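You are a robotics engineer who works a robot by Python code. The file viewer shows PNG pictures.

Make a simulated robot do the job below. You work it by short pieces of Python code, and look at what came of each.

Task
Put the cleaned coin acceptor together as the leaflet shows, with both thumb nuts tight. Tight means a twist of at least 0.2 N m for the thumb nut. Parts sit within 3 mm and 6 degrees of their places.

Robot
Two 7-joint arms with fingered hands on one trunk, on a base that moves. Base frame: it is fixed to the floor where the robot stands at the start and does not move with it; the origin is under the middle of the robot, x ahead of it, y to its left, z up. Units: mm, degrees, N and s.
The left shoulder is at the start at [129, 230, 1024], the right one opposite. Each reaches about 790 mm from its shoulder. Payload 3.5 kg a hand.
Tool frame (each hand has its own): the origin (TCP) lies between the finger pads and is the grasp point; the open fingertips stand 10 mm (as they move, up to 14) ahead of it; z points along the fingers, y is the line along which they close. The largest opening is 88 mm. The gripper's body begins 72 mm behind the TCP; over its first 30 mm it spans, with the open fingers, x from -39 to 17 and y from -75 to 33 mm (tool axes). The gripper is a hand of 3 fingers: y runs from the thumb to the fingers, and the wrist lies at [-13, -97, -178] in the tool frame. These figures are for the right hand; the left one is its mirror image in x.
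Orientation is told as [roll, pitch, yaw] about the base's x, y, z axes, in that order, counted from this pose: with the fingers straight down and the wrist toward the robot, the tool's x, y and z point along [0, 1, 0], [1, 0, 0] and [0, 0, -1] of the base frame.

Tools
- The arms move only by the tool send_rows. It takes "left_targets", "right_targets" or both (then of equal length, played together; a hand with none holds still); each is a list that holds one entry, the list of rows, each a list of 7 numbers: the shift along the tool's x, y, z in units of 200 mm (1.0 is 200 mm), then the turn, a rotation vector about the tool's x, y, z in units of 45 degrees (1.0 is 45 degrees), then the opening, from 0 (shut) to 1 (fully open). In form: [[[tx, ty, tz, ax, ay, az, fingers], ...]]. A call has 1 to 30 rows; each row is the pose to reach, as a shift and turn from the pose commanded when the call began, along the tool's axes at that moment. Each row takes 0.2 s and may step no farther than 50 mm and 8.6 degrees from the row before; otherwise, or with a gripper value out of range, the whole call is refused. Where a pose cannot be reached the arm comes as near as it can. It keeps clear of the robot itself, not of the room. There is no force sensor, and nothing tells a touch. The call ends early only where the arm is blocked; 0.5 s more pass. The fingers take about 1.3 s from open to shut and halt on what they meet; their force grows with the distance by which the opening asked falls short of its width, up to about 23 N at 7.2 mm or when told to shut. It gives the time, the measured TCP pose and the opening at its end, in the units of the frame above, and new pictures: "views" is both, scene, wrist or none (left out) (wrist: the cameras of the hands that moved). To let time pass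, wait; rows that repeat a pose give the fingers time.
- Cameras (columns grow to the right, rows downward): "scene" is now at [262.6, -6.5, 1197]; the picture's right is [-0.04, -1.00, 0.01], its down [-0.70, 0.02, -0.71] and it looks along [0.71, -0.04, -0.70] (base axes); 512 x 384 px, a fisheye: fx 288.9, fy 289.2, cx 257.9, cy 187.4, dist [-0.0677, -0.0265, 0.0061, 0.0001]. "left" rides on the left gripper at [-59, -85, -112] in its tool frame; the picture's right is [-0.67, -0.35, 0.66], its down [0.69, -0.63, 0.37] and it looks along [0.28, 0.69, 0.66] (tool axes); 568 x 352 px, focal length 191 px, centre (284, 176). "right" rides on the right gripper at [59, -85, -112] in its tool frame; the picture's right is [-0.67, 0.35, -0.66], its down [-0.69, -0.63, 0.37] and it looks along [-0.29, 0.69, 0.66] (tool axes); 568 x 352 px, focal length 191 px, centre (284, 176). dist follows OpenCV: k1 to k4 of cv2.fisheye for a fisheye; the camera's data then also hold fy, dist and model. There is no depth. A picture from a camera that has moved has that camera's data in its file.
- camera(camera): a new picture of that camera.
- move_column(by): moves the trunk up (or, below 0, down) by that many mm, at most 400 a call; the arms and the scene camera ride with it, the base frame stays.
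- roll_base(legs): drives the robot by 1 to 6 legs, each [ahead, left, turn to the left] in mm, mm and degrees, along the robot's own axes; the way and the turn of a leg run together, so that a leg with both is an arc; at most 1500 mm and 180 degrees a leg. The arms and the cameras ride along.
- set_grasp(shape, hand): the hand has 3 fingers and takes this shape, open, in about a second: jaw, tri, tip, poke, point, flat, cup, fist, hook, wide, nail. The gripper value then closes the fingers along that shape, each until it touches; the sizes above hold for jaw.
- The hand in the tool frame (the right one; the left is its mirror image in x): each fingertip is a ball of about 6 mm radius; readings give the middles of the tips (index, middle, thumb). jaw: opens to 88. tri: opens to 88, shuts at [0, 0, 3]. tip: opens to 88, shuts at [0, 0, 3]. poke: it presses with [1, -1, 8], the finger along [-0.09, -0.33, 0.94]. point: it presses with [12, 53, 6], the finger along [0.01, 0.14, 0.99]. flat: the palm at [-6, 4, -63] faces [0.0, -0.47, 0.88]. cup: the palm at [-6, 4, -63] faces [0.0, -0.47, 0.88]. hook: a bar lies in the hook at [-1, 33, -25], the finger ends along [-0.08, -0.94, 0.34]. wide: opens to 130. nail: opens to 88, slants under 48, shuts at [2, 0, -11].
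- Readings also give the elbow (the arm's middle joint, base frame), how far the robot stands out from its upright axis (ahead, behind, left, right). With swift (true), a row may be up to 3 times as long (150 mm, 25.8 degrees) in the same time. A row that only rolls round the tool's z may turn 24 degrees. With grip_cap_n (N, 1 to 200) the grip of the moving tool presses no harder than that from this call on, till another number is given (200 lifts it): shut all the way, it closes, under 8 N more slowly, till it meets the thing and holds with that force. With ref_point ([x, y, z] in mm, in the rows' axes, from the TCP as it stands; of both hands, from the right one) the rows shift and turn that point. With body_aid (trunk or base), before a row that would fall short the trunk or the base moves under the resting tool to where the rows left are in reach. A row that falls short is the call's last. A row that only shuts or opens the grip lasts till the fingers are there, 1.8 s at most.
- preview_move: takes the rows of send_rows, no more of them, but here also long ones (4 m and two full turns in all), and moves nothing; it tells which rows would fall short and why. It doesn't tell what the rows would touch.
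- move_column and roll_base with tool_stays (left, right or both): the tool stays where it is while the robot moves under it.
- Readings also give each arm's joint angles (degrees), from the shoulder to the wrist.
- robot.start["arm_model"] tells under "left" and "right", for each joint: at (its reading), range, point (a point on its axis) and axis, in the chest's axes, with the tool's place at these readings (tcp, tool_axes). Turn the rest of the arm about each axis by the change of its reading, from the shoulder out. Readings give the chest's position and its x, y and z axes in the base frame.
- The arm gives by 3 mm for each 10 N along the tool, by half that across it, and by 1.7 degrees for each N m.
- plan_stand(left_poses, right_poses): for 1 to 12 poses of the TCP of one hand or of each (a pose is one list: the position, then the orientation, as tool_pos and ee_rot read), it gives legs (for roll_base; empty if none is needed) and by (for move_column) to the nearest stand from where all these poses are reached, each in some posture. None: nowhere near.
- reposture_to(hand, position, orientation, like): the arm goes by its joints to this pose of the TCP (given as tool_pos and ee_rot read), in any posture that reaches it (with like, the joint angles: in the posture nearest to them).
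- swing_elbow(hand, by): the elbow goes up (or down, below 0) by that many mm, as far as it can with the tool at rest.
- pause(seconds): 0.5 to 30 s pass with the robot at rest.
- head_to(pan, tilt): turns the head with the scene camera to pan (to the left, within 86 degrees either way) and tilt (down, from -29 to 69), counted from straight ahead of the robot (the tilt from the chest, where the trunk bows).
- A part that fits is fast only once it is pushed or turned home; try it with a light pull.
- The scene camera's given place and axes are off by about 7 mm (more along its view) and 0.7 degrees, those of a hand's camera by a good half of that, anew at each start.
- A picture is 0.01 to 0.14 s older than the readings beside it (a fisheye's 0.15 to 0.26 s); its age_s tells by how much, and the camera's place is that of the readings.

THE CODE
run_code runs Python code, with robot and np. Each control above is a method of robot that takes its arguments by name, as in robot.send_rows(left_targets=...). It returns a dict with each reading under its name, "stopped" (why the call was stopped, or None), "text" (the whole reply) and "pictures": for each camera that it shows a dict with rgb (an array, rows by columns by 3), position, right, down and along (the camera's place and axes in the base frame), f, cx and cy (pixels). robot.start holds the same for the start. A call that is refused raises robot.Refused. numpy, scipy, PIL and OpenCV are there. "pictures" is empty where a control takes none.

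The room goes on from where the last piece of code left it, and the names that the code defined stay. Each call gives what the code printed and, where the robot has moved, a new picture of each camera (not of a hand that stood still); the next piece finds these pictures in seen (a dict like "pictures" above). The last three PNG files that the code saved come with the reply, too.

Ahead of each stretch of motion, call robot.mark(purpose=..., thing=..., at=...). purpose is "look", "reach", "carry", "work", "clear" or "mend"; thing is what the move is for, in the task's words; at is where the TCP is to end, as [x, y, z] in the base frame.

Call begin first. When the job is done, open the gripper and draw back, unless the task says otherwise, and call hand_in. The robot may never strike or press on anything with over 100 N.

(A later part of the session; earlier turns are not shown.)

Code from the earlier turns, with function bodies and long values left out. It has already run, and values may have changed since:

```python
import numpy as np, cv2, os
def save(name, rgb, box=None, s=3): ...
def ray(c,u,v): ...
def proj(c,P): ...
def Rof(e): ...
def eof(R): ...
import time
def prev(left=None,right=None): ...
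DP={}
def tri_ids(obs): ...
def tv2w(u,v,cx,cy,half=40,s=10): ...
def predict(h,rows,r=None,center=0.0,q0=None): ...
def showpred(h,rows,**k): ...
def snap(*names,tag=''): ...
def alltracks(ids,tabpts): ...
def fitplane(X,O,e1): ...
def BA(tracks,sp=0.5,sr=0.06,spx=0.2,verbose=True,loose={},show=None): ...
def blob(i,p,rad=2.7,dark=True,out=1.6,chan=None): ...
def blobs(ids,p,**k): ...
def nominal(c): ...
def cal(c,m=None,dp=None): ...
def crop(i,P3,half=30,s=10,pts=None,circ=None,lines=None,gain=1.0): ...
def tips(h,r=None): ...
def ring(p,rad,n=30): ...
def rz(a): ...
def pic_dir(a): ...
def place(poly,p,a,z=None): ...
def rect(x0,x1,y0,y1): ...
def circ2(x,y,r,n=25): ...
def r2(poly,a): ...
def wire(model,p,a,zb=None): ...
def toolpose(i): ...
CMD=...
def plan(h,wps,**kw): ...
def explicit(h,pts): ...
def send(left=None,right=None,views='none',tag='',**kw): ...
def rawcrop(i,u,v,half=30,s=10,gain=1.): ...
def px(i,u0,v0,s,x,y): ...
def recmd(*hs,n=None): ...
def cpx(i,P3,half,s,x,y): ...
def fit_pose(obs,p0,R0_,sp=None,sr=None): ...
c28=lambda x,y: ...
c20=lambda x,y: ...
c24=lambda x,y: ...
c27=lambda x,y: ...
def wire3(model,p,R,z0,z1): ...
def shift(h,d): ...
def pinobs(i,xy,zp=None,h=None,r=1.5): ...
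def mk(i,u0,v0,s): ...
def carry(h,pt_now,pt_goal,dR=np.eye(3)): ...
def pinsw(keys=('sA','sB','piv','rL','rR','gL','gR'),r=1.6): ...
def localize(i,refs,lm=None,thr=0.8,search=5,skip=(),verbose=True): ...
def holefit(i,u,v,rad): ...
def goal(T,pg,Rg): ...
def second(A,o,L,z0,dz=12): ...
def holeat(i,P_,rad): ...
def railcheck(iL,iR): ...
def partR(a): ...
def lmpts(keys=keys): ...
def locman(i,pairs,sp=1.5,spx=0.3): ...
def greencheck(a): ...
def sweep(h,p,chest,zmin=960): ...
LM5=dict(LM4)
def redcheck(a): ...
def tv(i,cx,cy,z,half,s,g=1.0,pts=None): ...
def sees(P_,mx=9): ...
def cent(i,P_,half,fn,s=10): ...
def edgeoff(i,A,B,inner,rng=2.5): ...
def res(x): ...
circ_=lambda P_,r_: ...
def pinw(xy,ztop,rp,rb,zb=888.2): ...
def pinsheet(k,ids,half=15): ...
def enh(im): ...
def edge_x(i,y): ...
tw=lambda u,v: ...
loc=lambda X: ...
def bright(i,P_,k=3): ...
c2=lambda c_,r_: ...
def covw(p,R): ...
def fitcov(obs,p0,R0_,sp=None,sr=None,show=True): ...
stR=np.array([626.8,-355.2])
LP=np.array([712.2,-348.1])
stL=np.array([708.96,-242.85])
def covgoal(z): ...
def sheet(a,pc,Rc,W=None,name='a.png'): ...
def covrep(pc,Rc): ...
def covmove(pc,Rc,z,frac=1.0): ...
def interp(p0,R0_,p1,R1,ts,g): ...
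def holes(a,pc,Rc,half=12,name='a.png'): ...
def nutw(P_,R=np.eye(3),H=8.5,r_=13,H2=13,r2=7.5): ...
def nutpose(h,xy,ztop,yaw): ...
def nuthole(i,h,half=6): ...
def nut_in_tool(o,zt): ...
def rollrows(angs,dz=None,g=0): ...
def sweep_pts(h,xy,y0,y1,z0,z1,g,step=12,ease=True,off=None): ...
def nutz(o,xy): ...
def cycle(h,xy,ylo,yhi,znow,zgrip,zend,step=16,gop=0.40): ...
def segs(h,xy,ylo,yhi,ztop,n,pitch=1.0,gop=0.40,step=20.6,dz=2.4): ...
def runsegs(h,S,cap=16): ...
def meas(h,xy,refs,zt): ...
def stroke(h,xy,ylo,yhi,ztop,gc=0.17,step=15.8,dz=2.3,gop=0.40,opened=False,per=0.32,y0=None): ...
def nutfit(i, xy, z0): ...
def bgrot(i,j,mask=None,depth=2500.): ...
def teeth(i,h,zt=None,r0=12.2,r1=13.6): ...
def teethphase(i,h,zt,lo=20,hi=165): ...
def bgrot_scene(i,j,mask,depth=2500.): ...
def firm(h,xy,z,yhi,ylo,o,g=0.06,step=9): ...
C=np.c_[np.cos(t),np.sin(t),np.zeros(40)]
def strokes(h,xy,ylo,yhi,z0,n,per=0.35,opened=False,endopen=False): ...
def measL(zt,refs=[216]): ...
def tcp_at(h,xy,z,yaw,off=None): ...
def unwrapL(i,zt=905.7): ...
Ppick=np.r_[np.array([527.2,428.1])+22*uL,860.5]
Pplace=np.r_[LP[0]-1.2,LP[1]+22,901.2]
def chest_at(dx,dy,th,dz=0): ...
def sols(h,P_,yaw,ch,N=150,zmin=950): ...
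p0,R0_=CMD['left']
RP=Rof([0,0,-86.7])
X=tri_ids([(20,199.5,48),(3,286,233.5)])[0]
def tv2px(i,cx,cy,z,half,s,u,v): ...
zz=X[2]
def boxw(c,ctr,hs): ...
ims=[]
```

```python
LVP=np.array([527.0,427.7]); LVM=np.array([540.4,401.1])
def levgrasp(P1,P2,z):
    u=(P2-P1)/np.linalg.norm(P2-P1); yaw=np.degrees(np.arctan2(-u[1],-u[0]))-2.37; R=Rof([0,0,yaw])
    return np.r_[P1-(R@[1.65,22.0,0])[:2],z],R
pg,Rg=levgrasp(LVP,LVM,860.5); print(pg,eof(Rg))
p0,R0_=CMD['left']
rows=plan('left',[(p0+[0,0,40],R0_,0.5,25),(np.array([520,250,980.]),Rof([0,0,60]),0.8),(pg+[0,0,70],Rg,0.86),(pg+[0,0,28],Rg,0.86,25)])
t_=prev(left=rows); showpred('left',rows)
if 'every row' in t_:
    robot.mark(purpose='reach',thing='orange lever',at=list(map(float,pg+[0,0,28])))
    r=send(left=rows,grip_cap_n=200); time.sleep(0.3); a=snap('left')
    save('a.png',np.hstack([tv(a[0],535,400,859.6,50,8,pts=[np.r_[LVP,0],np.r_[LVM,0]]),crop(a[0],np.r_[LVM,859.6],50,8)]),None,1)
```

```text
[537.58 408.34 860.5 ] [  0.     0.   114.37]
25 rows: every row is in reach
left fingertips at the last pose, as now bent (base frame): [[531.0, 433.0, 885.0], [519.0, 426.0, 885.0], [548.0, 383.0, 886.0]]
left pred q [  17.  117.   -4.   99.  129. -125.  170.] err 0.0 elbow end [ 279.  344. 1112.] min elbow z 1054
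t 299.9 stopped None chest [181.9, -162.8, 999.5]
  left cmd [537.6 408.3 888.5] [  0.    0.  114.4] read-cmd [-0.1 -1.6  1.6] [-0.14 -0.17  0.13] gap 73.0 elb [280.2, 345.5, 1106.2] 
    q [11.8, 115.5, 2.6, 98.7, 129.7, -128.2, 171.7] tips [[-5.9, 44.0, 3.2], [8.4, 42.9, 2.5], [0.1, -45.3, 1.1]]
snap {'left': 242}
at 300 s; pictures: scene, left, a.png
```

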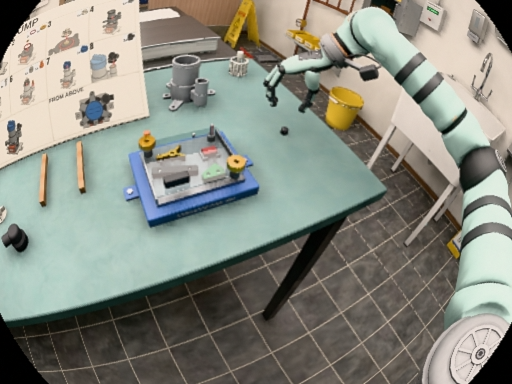

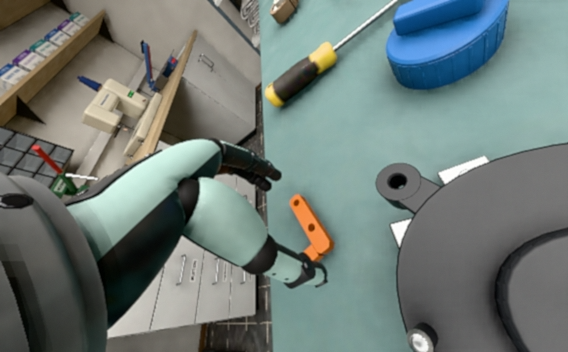

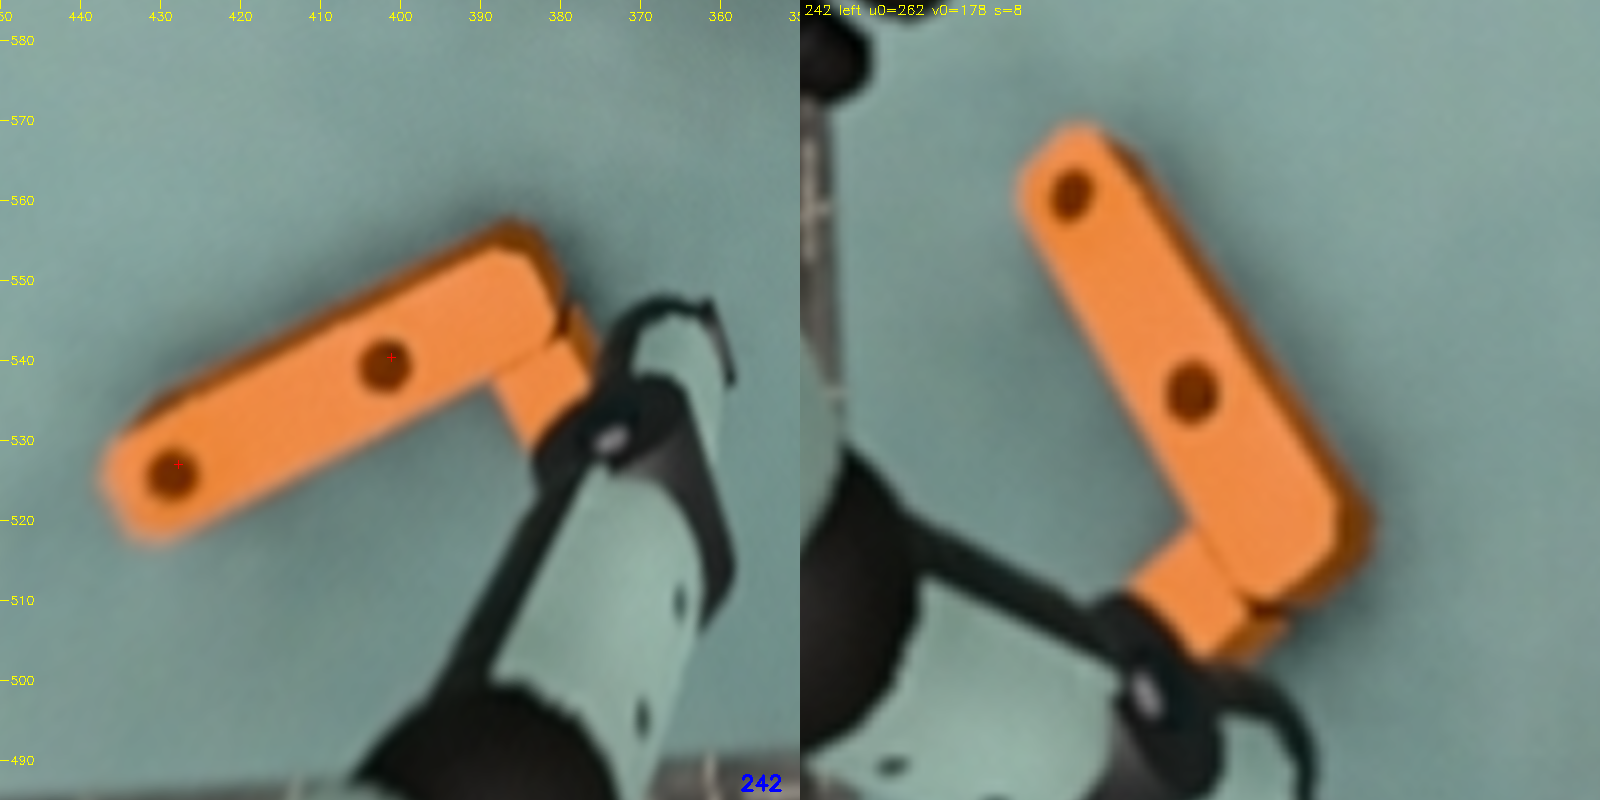

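```python
pg,Rg=levgrasp(np.array([526.4,429.4]),np.array([539.9,402.9]),860.6); print(pg,eof(Rg))
rows=plan('left',[(pg,Rg,0.82,14)])
t_=prev(left=rows)
if 'every row' in t_:
    robot.mark(purpose='reach',thing='orange lever',at=list(map(float,pg)))
    r=send(left=rows); time.sleep(0.3); a=snap('left')
    pt,Rt=toolpose(a[0]); print(pt)
    save('a.png',np.hstack([tv(a[0],535,400,859.6,50,8,pts=[pt+Rt@[1.65,22,0],pt+Rt@[0.42,-8,0]]),crop(a[0],np.r_[LVM,859.6],60,7,circ=[(pt+Rt@np.array(t_),5.5) for t_ in r['left_fingertips']])[:800]]),None,1)
```

```text
[537.07 410.09 860.6 ] [  0.     0.   114.63]
3 rows: every row is in reach
left fingertips at the last pose, as now bent (base frame): [[523.0, 451.0, 857.0], [511.0, 445.0, 857.0], [556.0, 368.0, 858.0]]
t 300.7 stopped None chest [182.0, -162.9, 999.0]
  left cmd [537.1 410.1 860.6] [  0.    0.  114.6] read-cmd [-1.2  0.3  0.5] [-0.18 -0.08 -0.13] gap 69.7 elb [283.6, 339.1, 1116.9] 
    q [6.6, 119.5, -0.6, 99.5, 124.8, -114.9, 166.5] tips [[-4.9, 41.8, 3.2], [9.4, 41.3, 2.4], [0.0, -42.7, 2.1]]
snap {'left': 243}
[536.14 410.13 861.14]
at 301 s; pictures: scene, left, a.png
```

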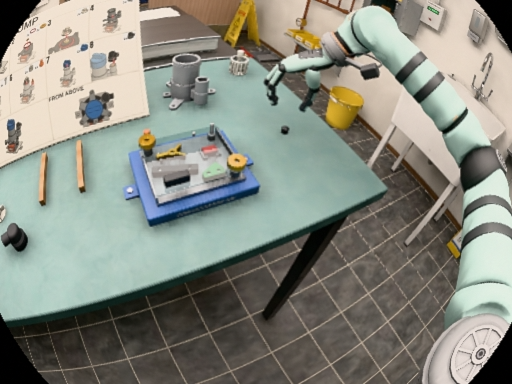

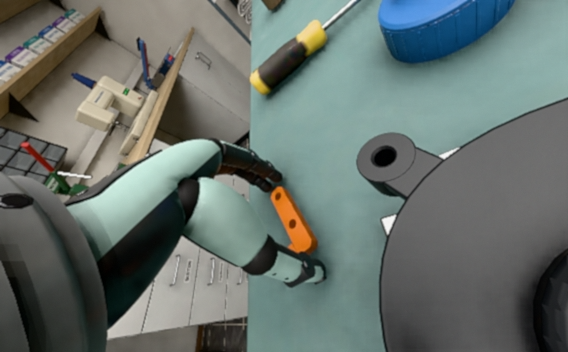

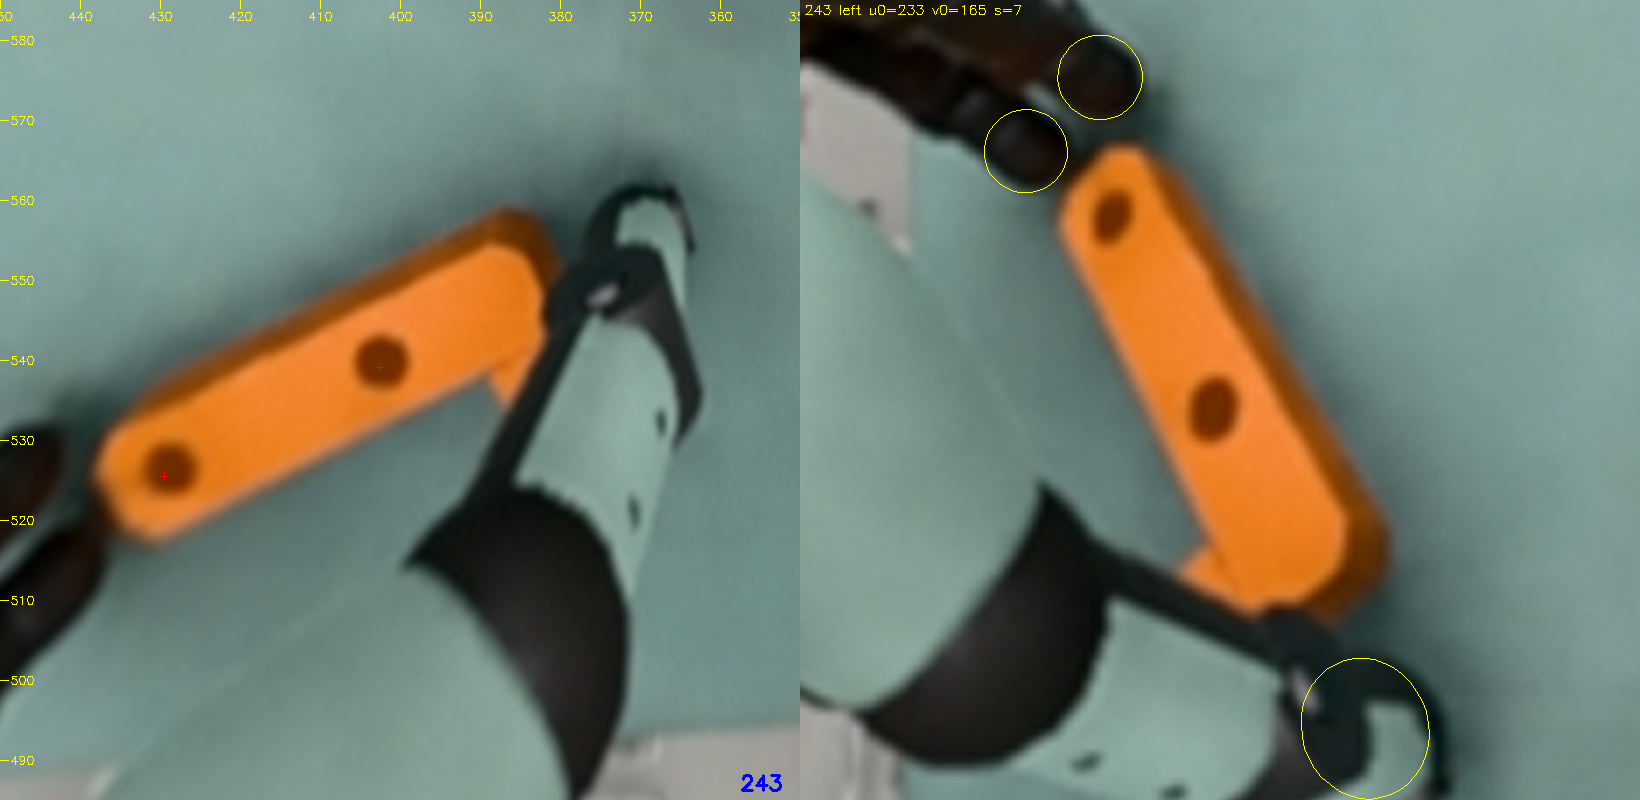

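```python
robot.mark(purpose='reach',thing='orange lever',at=list(map(float,pg)))
r=send(left=explicit('left',[(pg,Rg,0.5)]),grip_cap_n=7)
a0=snap('left')
print(r['left_finger_gap'])
if 50<r['left_finger_gap']<62:
    robot.mark(purpose='carry',thing='orange lever',at=list(map(float,pg+[0,0,30])))
    r=send(left=explicit('left',[(pg+[0,0,4],Rg,0.5),(pg+[0,0,12],Rg,0.5),(pg+[0,0,30],Rg,0.5)])); time.sleep(0.2)
a=snap('left'); pt,Rt=toolpose(a[0]); pt0,Rt0=toolpose(a0[0])
save('a.png',np.hstack([crop(a0[0],pt0,60,7,circ=[(pt0+Rt0@np.array(t_),5.5) for t_ in r['left_fingertips']],pts=[pt0+Rt0@[1.65,22,1],pt0+Rt0@[0.42,-8,1]]),crop(a[0],pt,60,7,pts=[pt+Rt@[1.65,22,1],pt+Rt@[0.42,-8,1]])]),None,1)
```

```text
t 301.7 stopped None chest [183.3, -164.0, 997.7]
  left cmd [537.1 410.1 860.6] [  0.    0.  114.6] read-cmd [-0.8  0.2  0.7] [-0.18 -0.08 -0.13] gap 53.7 elb [283.6, 339.1, 1116.9] 
    q [6.8, 119.4, -0.6, 99.5, 124.8, -115.0, 166.5] tips [[-4.6, 33.0, 3.2], [9.1, 35.2, 1.8], [0.2, -33.2, 1.3]]
snap {'left': 244}
53.7
t 302.8 stopped None chest [183.6, -164.5, 998.4]
  left cmd [537.1 410.1 890.6] [  0.    0.  114.6] read-cmd [-1.1 -1.4  1.2] [-0.23 -0.22 -0.13] gap 53.9 elb [282.1, 324.3, 1144.1] 
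    q [14.8, 124.7, -8.2, 99.0, 129.1, -113.7, 163.0] tips [[-5.7, 32.1, 2.4], [10.2, 34.9, 3.6], [-0.3, -33.4, 3.2]]
snap {'left': 245}
at 303 s; pictures: scene, left, a.png
```

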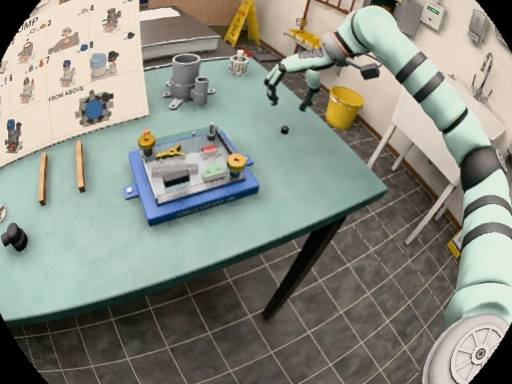

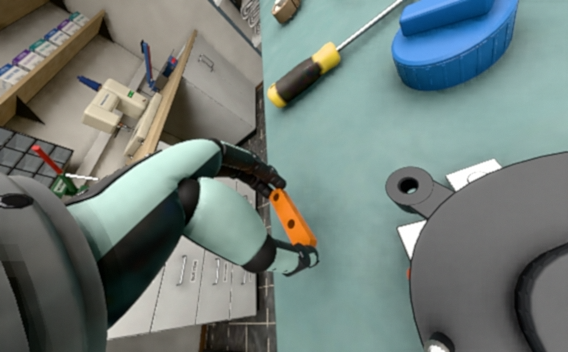

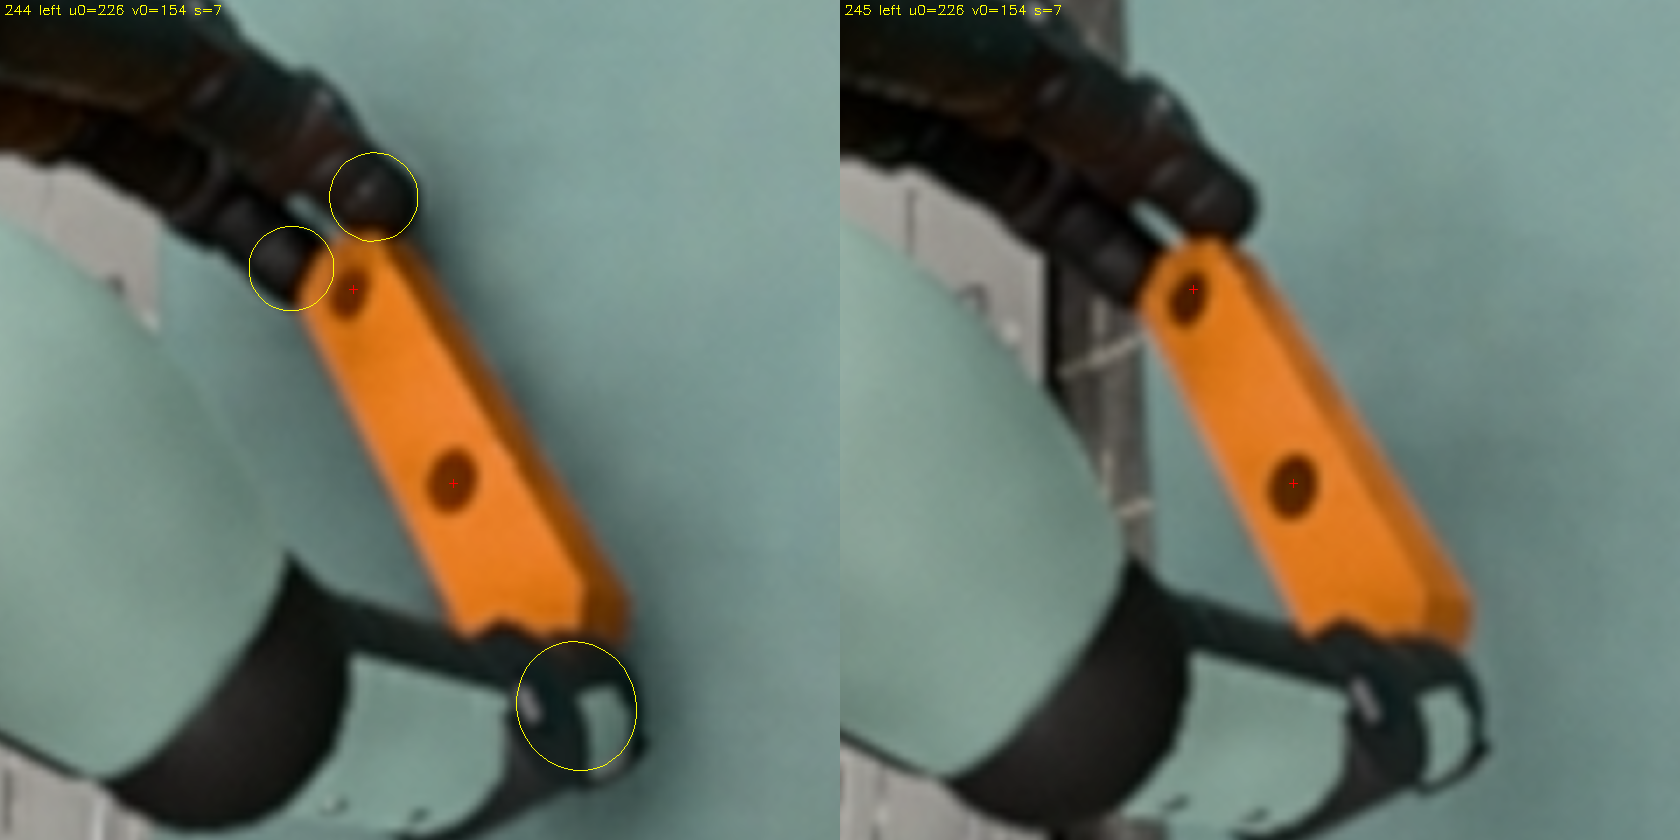

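```python
def darkblob(i,uv,half=5,s_=8):
    c=cal(i); u0,v0=uv[0]-half,uv[1]-half
    im=cv2.warpAffine(np.ascontiguousarray(c['rgb']),np.array([[s_,0,-u0*s_],[0,s_,-v0*s_]],float),(2*half*s_,2*half*s_),flags=cv2.INTER_CUBIC).astype(float)[...,0]
    m=(im<(np.percentile(im,8)+np.percentile(im,75))/2).astype(np.uint8); n,lab,st,cen=cv2.connectedComponentsWithStats(m)
    k=1+np.argmin(np.linalg.norm(cen[1:]-half*s_,axis=1)+1e3*(st[1:,4]<100)); return (i,u0+cen[k][0]/s_,v0+cen[k][1]/s_)
LT=[np.array([1.65,22,1.3]),np.array([0.42,-8,1.3])]
def levholes(i,zt=1.3):
    pt,Rt=toolpose(i); out=[]
    for q,hf in zip(LT,(5,7)):
        o=darkblob(i,proj(cal(i),pt+Rt@q)[0],hf); d=Rt.T@np.ravel(ray(cal(i),o[1],o[2])); c_=Rt.T@(cal(i)['position']-pt)
        out.append(c_+d*(zt-c_[2])/d[2])
    return out
for i in (244,245): h_=levholes(i); print(i,h_,np.linalg.norm(h_[0]-h_[1]))
LT=levholes(245)
PEG=np.array([711.3,-318.3]); print(LP)
def levgoal(ztop,LT_=None,A=None,B=None):
    LT_=LT if LT_ is None else LT_; A=np.array(LP[:2]) if A is None else A; B=PEG if B is None else B
    dt=(LT_[0]-LT_[1])[:2]; dw=A-B
    yaw=np.degrees(np.arctan2(dw[1],dw[0])-np.arctan2(dt[0],dt[1])); R=Rof([0,0,yaw]); m=(LT_[0]+LT_[1])/2
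    return np.r_[(A+B)/2,ztop]-R@m,R
pp,Rp=levgoal(908.8+3.5+8.6); print(pp,eof(Rp))
p0,R0_=CMD['left']
rows=plan('left',[(np.array([528,385,950.]),Rof([0,0,102]),0.5),(np.array([520,250,980.]),Rof([0,0,60]),0.5),(np.array([620,-60,990.]),Rof([0,0,-20]),0.5),(pp+[-5,15,35],Rof([0,0,eof(Rp)[2]+4]),0.5),(pp,Rp,0.5,22)],wmax=8.3,vmax=46)
t_=prev(left=rows[:30]); showpred('left',rows); print(len(rows))
```

```text
244 [array([ 2.51, 22.39,  1.3 ]), array([ 0.59, -7.51,  1.3 ])] 29.953078954319757
245 [array([ 2.99, 21.73,  1.3 ]), array([ 0.79, -8.11,  1.3 ])] 29.917611758848665
[ 712.2 -348.1]
[ 710.15 -326.31  922.2 ] [  0.     0.   -92.49]
28 rows: left hand would fall short: row 18, 19, 20, 21, 22, 23, 24, 25, 26, 27, 28 (row 18: joint 2 at its end (1 is at the shoulder); short by 11.0 mm and 3.0 degrees; another posture of the arm reaches the last pose; with body_aid the robot looks for a place from which the rows are in reach)
left fingertips at the last pose, as now bent (base frame): [[704.0, -359.0, 919.0], [719.0, -362.0, 919.0], [712.0, -294.0, 919.0]]
left pred q [-61. 145. 100.  95. 109. -35.   3.] err 309.5 elbow end [ 425.  256. 1096.] min elbow z 1096
28
at 303 s; pictures: scene
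```

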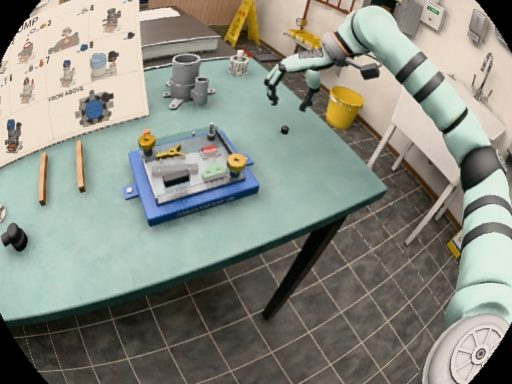

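```python
import itertools, io, contextlib
res=[]
for (x1,y1,z1,yw1),(x2,y2,z2,yw2) in itertools.product([(520,250,980,60),(520,250,940,40),(560,240,960,30),(500,280,930,20),(540,200,950,70),(480,200,950,30),(520,300,930,0)],[(620,-60,990,-20),(600,0,960,-40),(640,20,960,0),(600,60,950,-60)]):
    rows=plan('left',[(np.array([526,385,925.]),Rof([0,0,102]),0.5),(np.array([x1,y1,z1*1.]),Rof([0,0,yw1]),0.5),(np.array([x2,y2,z2*1.]),Rof([0,0,yw2]),0.5),(pp+[-5,15,30],Rof([0,0,eof(Rp)[2]+4]),0.5),(pp,Rp,0.5,22)],wmax=8.3,vmax=46)
    o=predict('left',rows); e=max(x[1] for x in o)
    t=robot.preview_move(left_targets=[rows[:30]])['text']
    print((x1,y1,z1,yw1),(x2,y2,z2,yw2),len(rows),round(e,1),o[-1][0].round(),t[:60].replace('\n',' '))
```

```text
(520, 250, 980, 60) (620, -60, 990, -20) 28 317.7 [-58. 145.  97.  94. 110. -35.   4.] left hand would fall short: row 18, 19, 20, 21, 22, 23, 24, 
(520, 250, 980, 60) (600, 0, 960, -40) 29 0.0 [ 111.    1.  -22.   38.  102. -107.   -8.] left hand would fall short: row 24 (row 24: joint 5, 7 at it
(520, 250, 980, 60) (640, 20, 960, 0) 28 317.8 [-48. 145.  83.  94. 117. -28.  -1.] left hand would fall short: row 18, 19, 20, 21, 22, 23, 24, 
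(520, 250, 980, 60) (600, 60, 950, -60) 32 0.0 [117.  10. -53.  39. 128. -92. -13.] left hand would fall short: row 24 (row 24: joint 1, 5, 7 at
(520, 250, 940, 40) (620, -60, 990, -20) 28 0.0 [ 110.   -2.  -11.   38.   94. -112.   -7.] left hand would fall short: row 24 (row 24: the arm would me
(520, 250, 940, 40) (600, 0, 960, -40) 29 0.0 [114.   7. -40.  38. 117. -98. -10.] left hand would fall short: row 24 (row 24: joint 5, 7 at it
(520, 250, 940, 40) (640, 20, 960, 0) 28 0.0 [ 110.   -2.  -13.   38.   95. -111.   -7.] left hand would fall short: row 24 (row 24: the arm would me
(520, 250, 940, 40) (600, 60, 950, -60) 32 0.0 [118.  11. -57.  39. 131. -90. -14.] left hand would fall short: row 24 (row 24: joint 1, 5, 7 at
(560, 240, 960, 30) (620, -60, 990, -20) 28 0.0 [ 110.   -0.  -17.   38.   99. -109.   -7.] left hand would fall short: row 24 (row 24: the arm would me
(560, 240, 960, 30) (600, 0, 960, -40) 29 0.0 [114.   6. -39.  38. 116. -99. -10.] left hand would fall short: row 24 (row 24: joint 5, 7 at it
(560, 240, 960, 30) (640, 20, 960, 0) 29 0.0 [ 111.    0.  -18.   38.  100. -109.   -7.] left hand would fall short: row 25 (row 25: the arm would me
(560, 240, 960, 30) (600, 60, 950, -60) 32 0.0 [117.  10. -53.  39. 128. -92. -13.] left hand would fall short: row 24 (row 24: joint 1, 5, 7 at
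(500, 280, 930, 20) (620, -60, 990, -20) 31 0.0 [ 112.    3.  -28.   38.  107. -104.   -8.] left hand would fall short: row 27 (row 27: the arm would me
(500, 280, 930, 20) (600, 0, 960, -40) 29 0.0 [116.   9. -48.  39. 124. -94. -12.] left hand would fall short: row 24 (row 24: joint 5, 7 at it
(500, 280, 930, 20) (640, 20, 960, 0) 32 0.0 [ 112.    3.  -28.   38.  107. -104.   -8.] left hand would fall short: row 28 (row 28: the arm would me
(500, 280, 930, 20) (600, 60, 950, -60) 32 0.0 [120.  12. -63.  39. 136. -87. -16.] left hand would fall short: row 24 (row 24: joint 1, 5, 7 at
(540, 200, 950, 70) (620, -60, 990, -20) 28 316.1 [-60. 145.  99.  94. 110. -35.   4.] left hand would fall short: row 18, 19, 20, 21, 22, 23, 24, 
(540, 200, 950, 70) (600, 0, 960, -40) 29 310.9 [-46. 145.  80.  95. 118. -26.  -3.] left hand would fall short: row 22, 23, 24, 25, 26, 27, 28, 
(540, 200, 950, 70) (640, 20, 960, 0) 28 318.0 [-47. 145.  82.  94. 118. -28.  -1.] left hand would fall short: row 18, 19, 20, 21, 22, 23, 24, 
(540, 200, 950, 70) (600, 60, 950, -60) 33 307.3 [-61. 145. 100.  95. 109. -36.   2.] left hand would fall short: row 24, 26, 27, 28, 29, 30 (row 
(480, 200, 950, 30) (620, -60, 990, -20) 28 314.6 [-49. 145.  84.  94. 117. -28.  -1.] left hand would fall short: row 10, 11, 12, 19, 20, 21, 22, 
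(480, 200, 950, 30) (600, 0, 960, -40) 29 309.8 [-49. 145.  85.  95. 116. -29.  -2.] left hand would fall short: row 10, 11, 12, 22, 23, 24, 25, 
(480, 200, 950, 30) (640, 20, 960, 0) 29 294.5 [-57. 145.  93.  97. 110. -30.   1.] left hand would fall short: row 10, 11, 19, 20, 21, 22, 23, 
(480, 200, 950, 30) (600, 60, 950, -60) 32 15.8 [115.   8. -43.  38. 119. -97. -11.] left hand would fall short: row 10, 11, 12, 24 (row 10: join
(520, 300, 930, 0) (620, -60, 990, -20) 33 0.0 [ 113.    6.  -37.   38.  115. -100.  -10.] left hand would fall short: row 29 (row 29: the arm would me
(520, 300, 930, 0) (600, 0, 960, -40) 31 0.0 [117.  10. -52.  39. 127. -92. -13.] left hand would fall short: row 26 (row 26: joint 5, 7 at it
(520, 300, 930, 0) (640, 20, 960, 0) 34 0.0 [ 113.    5.  -35.   38.  113. -101.   -9.] left hand would fall short: row 30 (row 30: the arm would me
(520, 300, 930, 0) (600, 60, 950, -60) 32 0.0 [121.  12. -65.  39. 138. -86. -17.] left hand would fall short: row 24 (row 24: joint 1, 5, 7 at
at 303 s; pictures: scene
```

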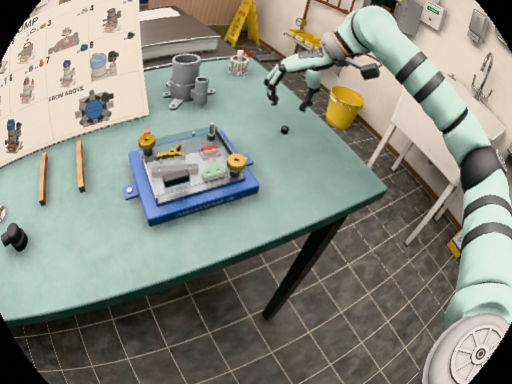

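```python
def unwrap_rows(rows):
    a=np.array(rows,float); a[:,5]=np.unwrap(a[:,5],period=8); return a.tolist()
cands={}
for (x1,y1,z1,yw1),(x2,y2,z2,yw2) in itertools.product([(520,250,940,40),(545,240,960,35),(535,250,955,45)],[(620,-60,980,-30),(600,0,965,-35)]):
    rows=unwrap_rows(plan('left',[(np.array([526,385,925.]),Rof([0,0,102]),0.5),(np.array([x1,y1,z1*1.]),Rof([0,0,yw1]),0.5),(np.array([x2,y2,z2*1.]),Rof([0,0,yw2]),0.5),(pp+[-5,15,30],Rof([0,0,eof(Rp)[2]+4]),0.5),(pp,Rp,0.5,22)],wmax=8.3,vmax=46))
    o=predict('left',rows); e=max(x[1] for x in o)
    t=robot.preview_move(left_targets=[rows[:30]])['text']; cands[(x1,x2)]=rows
    print((x1,y1,z1,yw1),(x2,y2,z2,yw2),len(rows),round(e,1),o[-1][0].round(),round(min(x[2][2] for x in o)),t[:200].replace('\n',' '))
```

```text
(520, 250, 940, 40) (620, -60, 980, -30) 28 0.0 [ 111.    1.  -20.   38.  101. -108.   -8.] 959 every row is in reach left fingertips at the last pose, as now bent (base frame): [[704.0, -359.0, 919.0], [719.0, -362.0, 919.0], [712.0, -294.0, 919.0]]
(520, 250, 940, 40) (600, 0, 965, -35) 28 0.0 [ 113.    6.  -37.   38.  114. -100.  -10.] 996 every row is in reach left fingertips at the last pose, as now bent (base frame): [[704.0, -359.0, 919.0], [719.0, -362.0, 919.0], [712.0, -294.0, 919.0]]
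(545, 240, 960, 35) (620, -60, 980, -30) 28 0.0 [ 111.    1.  -20.   38.  101. -108.   -8.] 959 every row is in reach left fingertips at the last pose, as now bent (base frame): [[704.0, -359.0, 919.0], [719.0, -362.0, 919.0], [712.0, -294.0, 919.0]]
(545, 240, 960, 35) (600, 0, 965, -35) 28 0.0 [ 113.    5.  -35.   38.  113. -101.   -9.] 990 every row is in reach left fingertips at the last pose, as now bent (base frame): [[704.0, -359.0, 919.0], [719.0, -362.0, 919.0], [712.0, -294.0, 919.0]]
(535, 250, 955, 45) (620, -60, 980, -30) 28 0.0 [ 110.   -2.  -12.   38.   95. -111.   -7.] 941 every row is in reach left fingertips at the last pose, as now bent (base frame): [[704.0, -359.0, 919.0], [719.0, -362.0, 919.0], [712.0, -294.0, 919.0]]
(535, 250, 955, 45) (600, 0, 965, -35) 28 0.0 [ 113.    5.  -32.   38.  111. -102.   -9.] 982 every row is in reach left fingertips at the last pose, as now bent (base frame): [[704.0, -359.0, 919.0], [719.0, -362.0, 919.0], [712.0, -294.0, 919.0]]
at 303 s; pictures: scene
```

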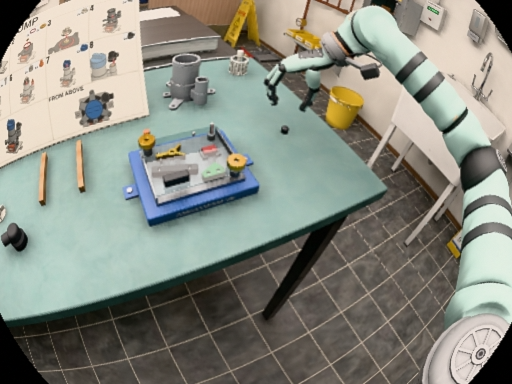

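```python
robot.mark(purpose='carry',thing='orange lever',at=list(map(float,pp)))
r=send(left=cands[(520,600)],grip_cap_n=7); time.sleep(0.3)
a=snap('left','scene','right')
localize(a[1],[210,166],LM5,skip=('stL','knob','long','stRtop','bossR')); localize(a[0],[229,231,218,216,240,153,136],LM5,thr=0.7,skip=('stL','long','stRtop'))
LTn=levholes(a[0]); print(LTn)
def levw(P1,P2,ztop,H=8.6):
    u=np.r_[(P2-P1)[:2],0]; u/=np.linalg.norm(u); v=np.cross(u,[0,0,1.]); O=np.r_[P1[:2],ztop]
    ol=np.array([(-7.5,-4),(-4.3,-7.2),(48.3,-7.2),(51.5,-4),(51.5,5.6),(51.1,7.2),(51.1,24),(41.3,24),(41.3,7.2),(-4.3,7.2),(-7.5,4),(-7.5,-4)])
    T=O+ol[:,:1]*u+ol[:,1:]*v
    return [T,(T-[0,0,H],(0,255,255)),O+3.2*C,O+30*u+3.2*C]
pt,Rt=toolpose(a[0]); H1,H2=pt+Rt@LTn[0],pt+Rt@LTn[1]; print(H1,H2)
Wl=levw(H1,H2,H1[2])+pinw(LP[:2],908.8,2.1,2.1,891.7)+pinw(PEG,897.3,2.1,2.1,891.7)
Pc=np.r_[712,-330,905.]
save('a.png',np.hstack([crop(a[0],Pc,50,8,lines=Wl),crop(a[1],Pc,25,16,lines=Wl)]),None,1)
save('b.png',np.hstack([crop(a[2],Pc,45,10,lines=Wl)]),None,1)
```

```text
t 309.5 stopped None chest [184.0, -165.6, 995.5]
  left cmd [ 710.2 -326.3  922.2] [  0.    0.  -92.5] read-cmd [ 0.6  0.1 -1.1] [ 0.    0.1  -0.01] gap 53.3 elb [523.4, -37.4, 1013.6] 
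    q [113.0, 6.4, -37.1, 38.6, 114.5, -99.8, -9.7] tips [[-5.4, 31.2, 2.8], [9.5, 34.6, 3.6], [-0.3, -33.4, 3.2]]
snap {'left': 246, 'scene': 247, 'right': 248}
247 scene dp [-0.18 -0.19 -0.15  0.01  0.01  0.01] {'tabL': 0.1, 'tabR': 0.1, 'bFL': 0.1, 'bFR': 0.1, 'bBL': 0.3, 'pFL': 0.2, 'gLh': 0.2, 'rLh': 0.2, 'rRh': 0.2, 'pivh': 0.1, 'sB': 0.4}
246 left dp [ 0.87 -1.66 -0.91  0.01  0.01  0.  ] {'gLh': 1.7, 'gRh': 0.2, 'rLh': 2.3, 'rRh': 1.2, 'pivh': 0.4, 'sB': 0.2}
   tool [ 708.83 -326.18  921.88] [ -0.06  -0.03 -92.52] tool-cmd [-1.32  0.13 -0.32]
[array([ 4.67, 22.22,  1.3 ]), array([ 1.87, -7.61,  1.3 ])]
[ 712.52 -348.59  920.58] [ 711.04 -318.66  920.57]
at 309 s; pictures: scene, left, a.png, b.png
```

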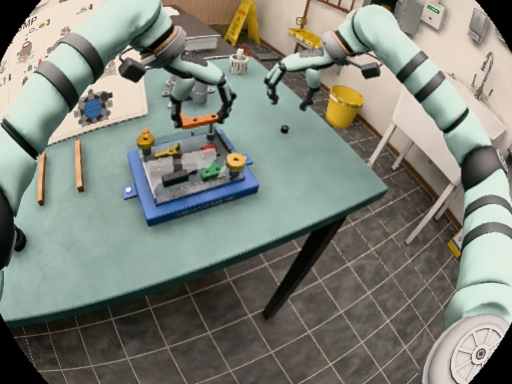

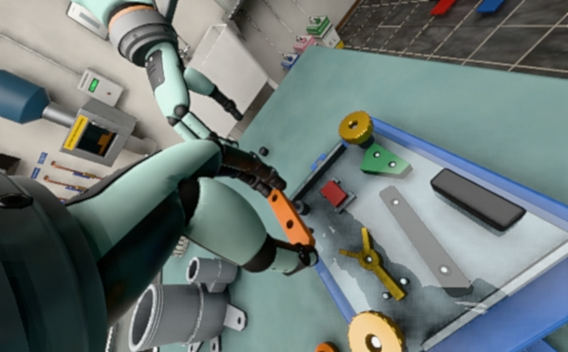

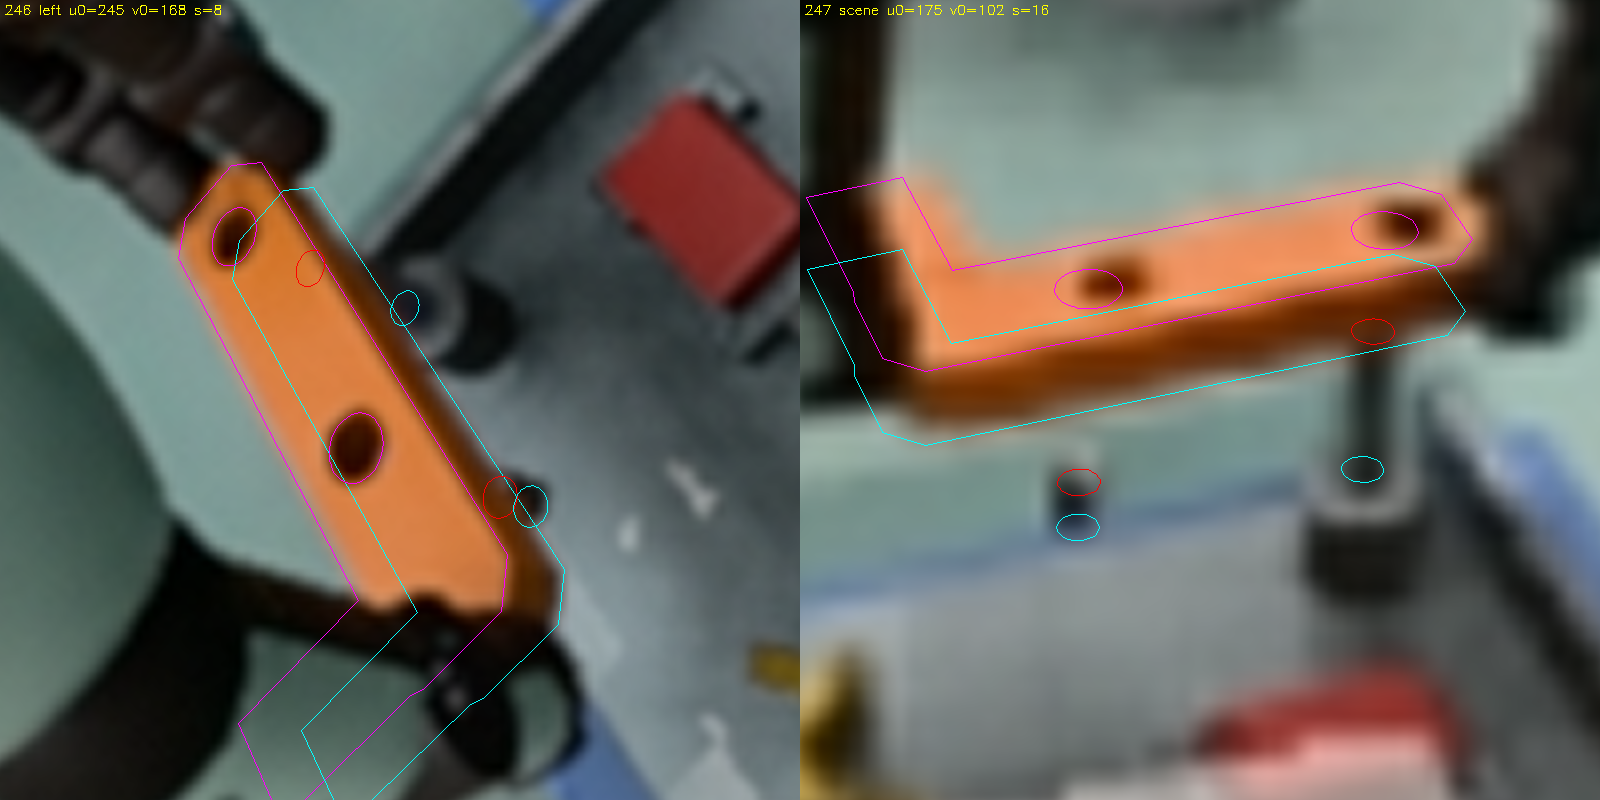

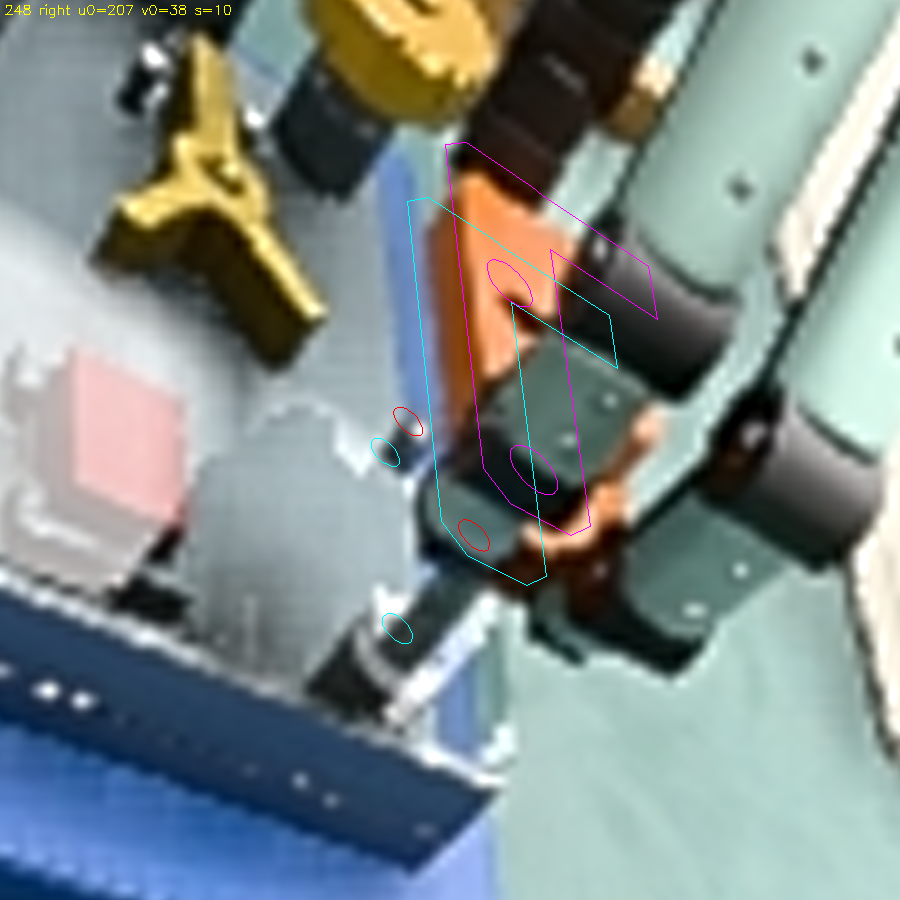

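```python
DP.pop(246,None)
localize(248,[137,142,145,151,154],LM5,thr=0.7,skip=('stL','long','stRtop','bossR'))
P5=[v[0] for k,v in LM5.items()]
Wx=pinw(LP[:2],908.8,2.1,2.1,891.7)+pinw(PEG,897.3,2.1,2.1,891.7)+[np.r_[LP[:2],z]+6.0*C for z in (887.5,877.5)]+nutw(np.r_[stL[:2],905.7])+nutw(np.r_[stR[:2],905.7])
save('a.png',crop(246,np.r_[670,-300,885.],130,6,pts=P5,lines=Wx),None,1)
save('b.png',crop(248,np.r_[670,-300,885.],90,8,pts=P5,lines=Wx),None,1)
```

```text
248 right dp [-0.76 -1.07 -0.47  0.06 -0.01 -0.04] {'tabR': 0.1, 'bFR': 1.3, 'pFR': 0.1, 'rLh': 0.4, 'rRh': 0.6, 'pivh': 0.3, 'sB': 0.5}
   tool [ 721.16 -491.19  923.89] [ 0.09 -0.28 55.04] tool-cmd [-0.84 -1.19 -1.11]
at 309 s; pictures: a.png, b.png
```

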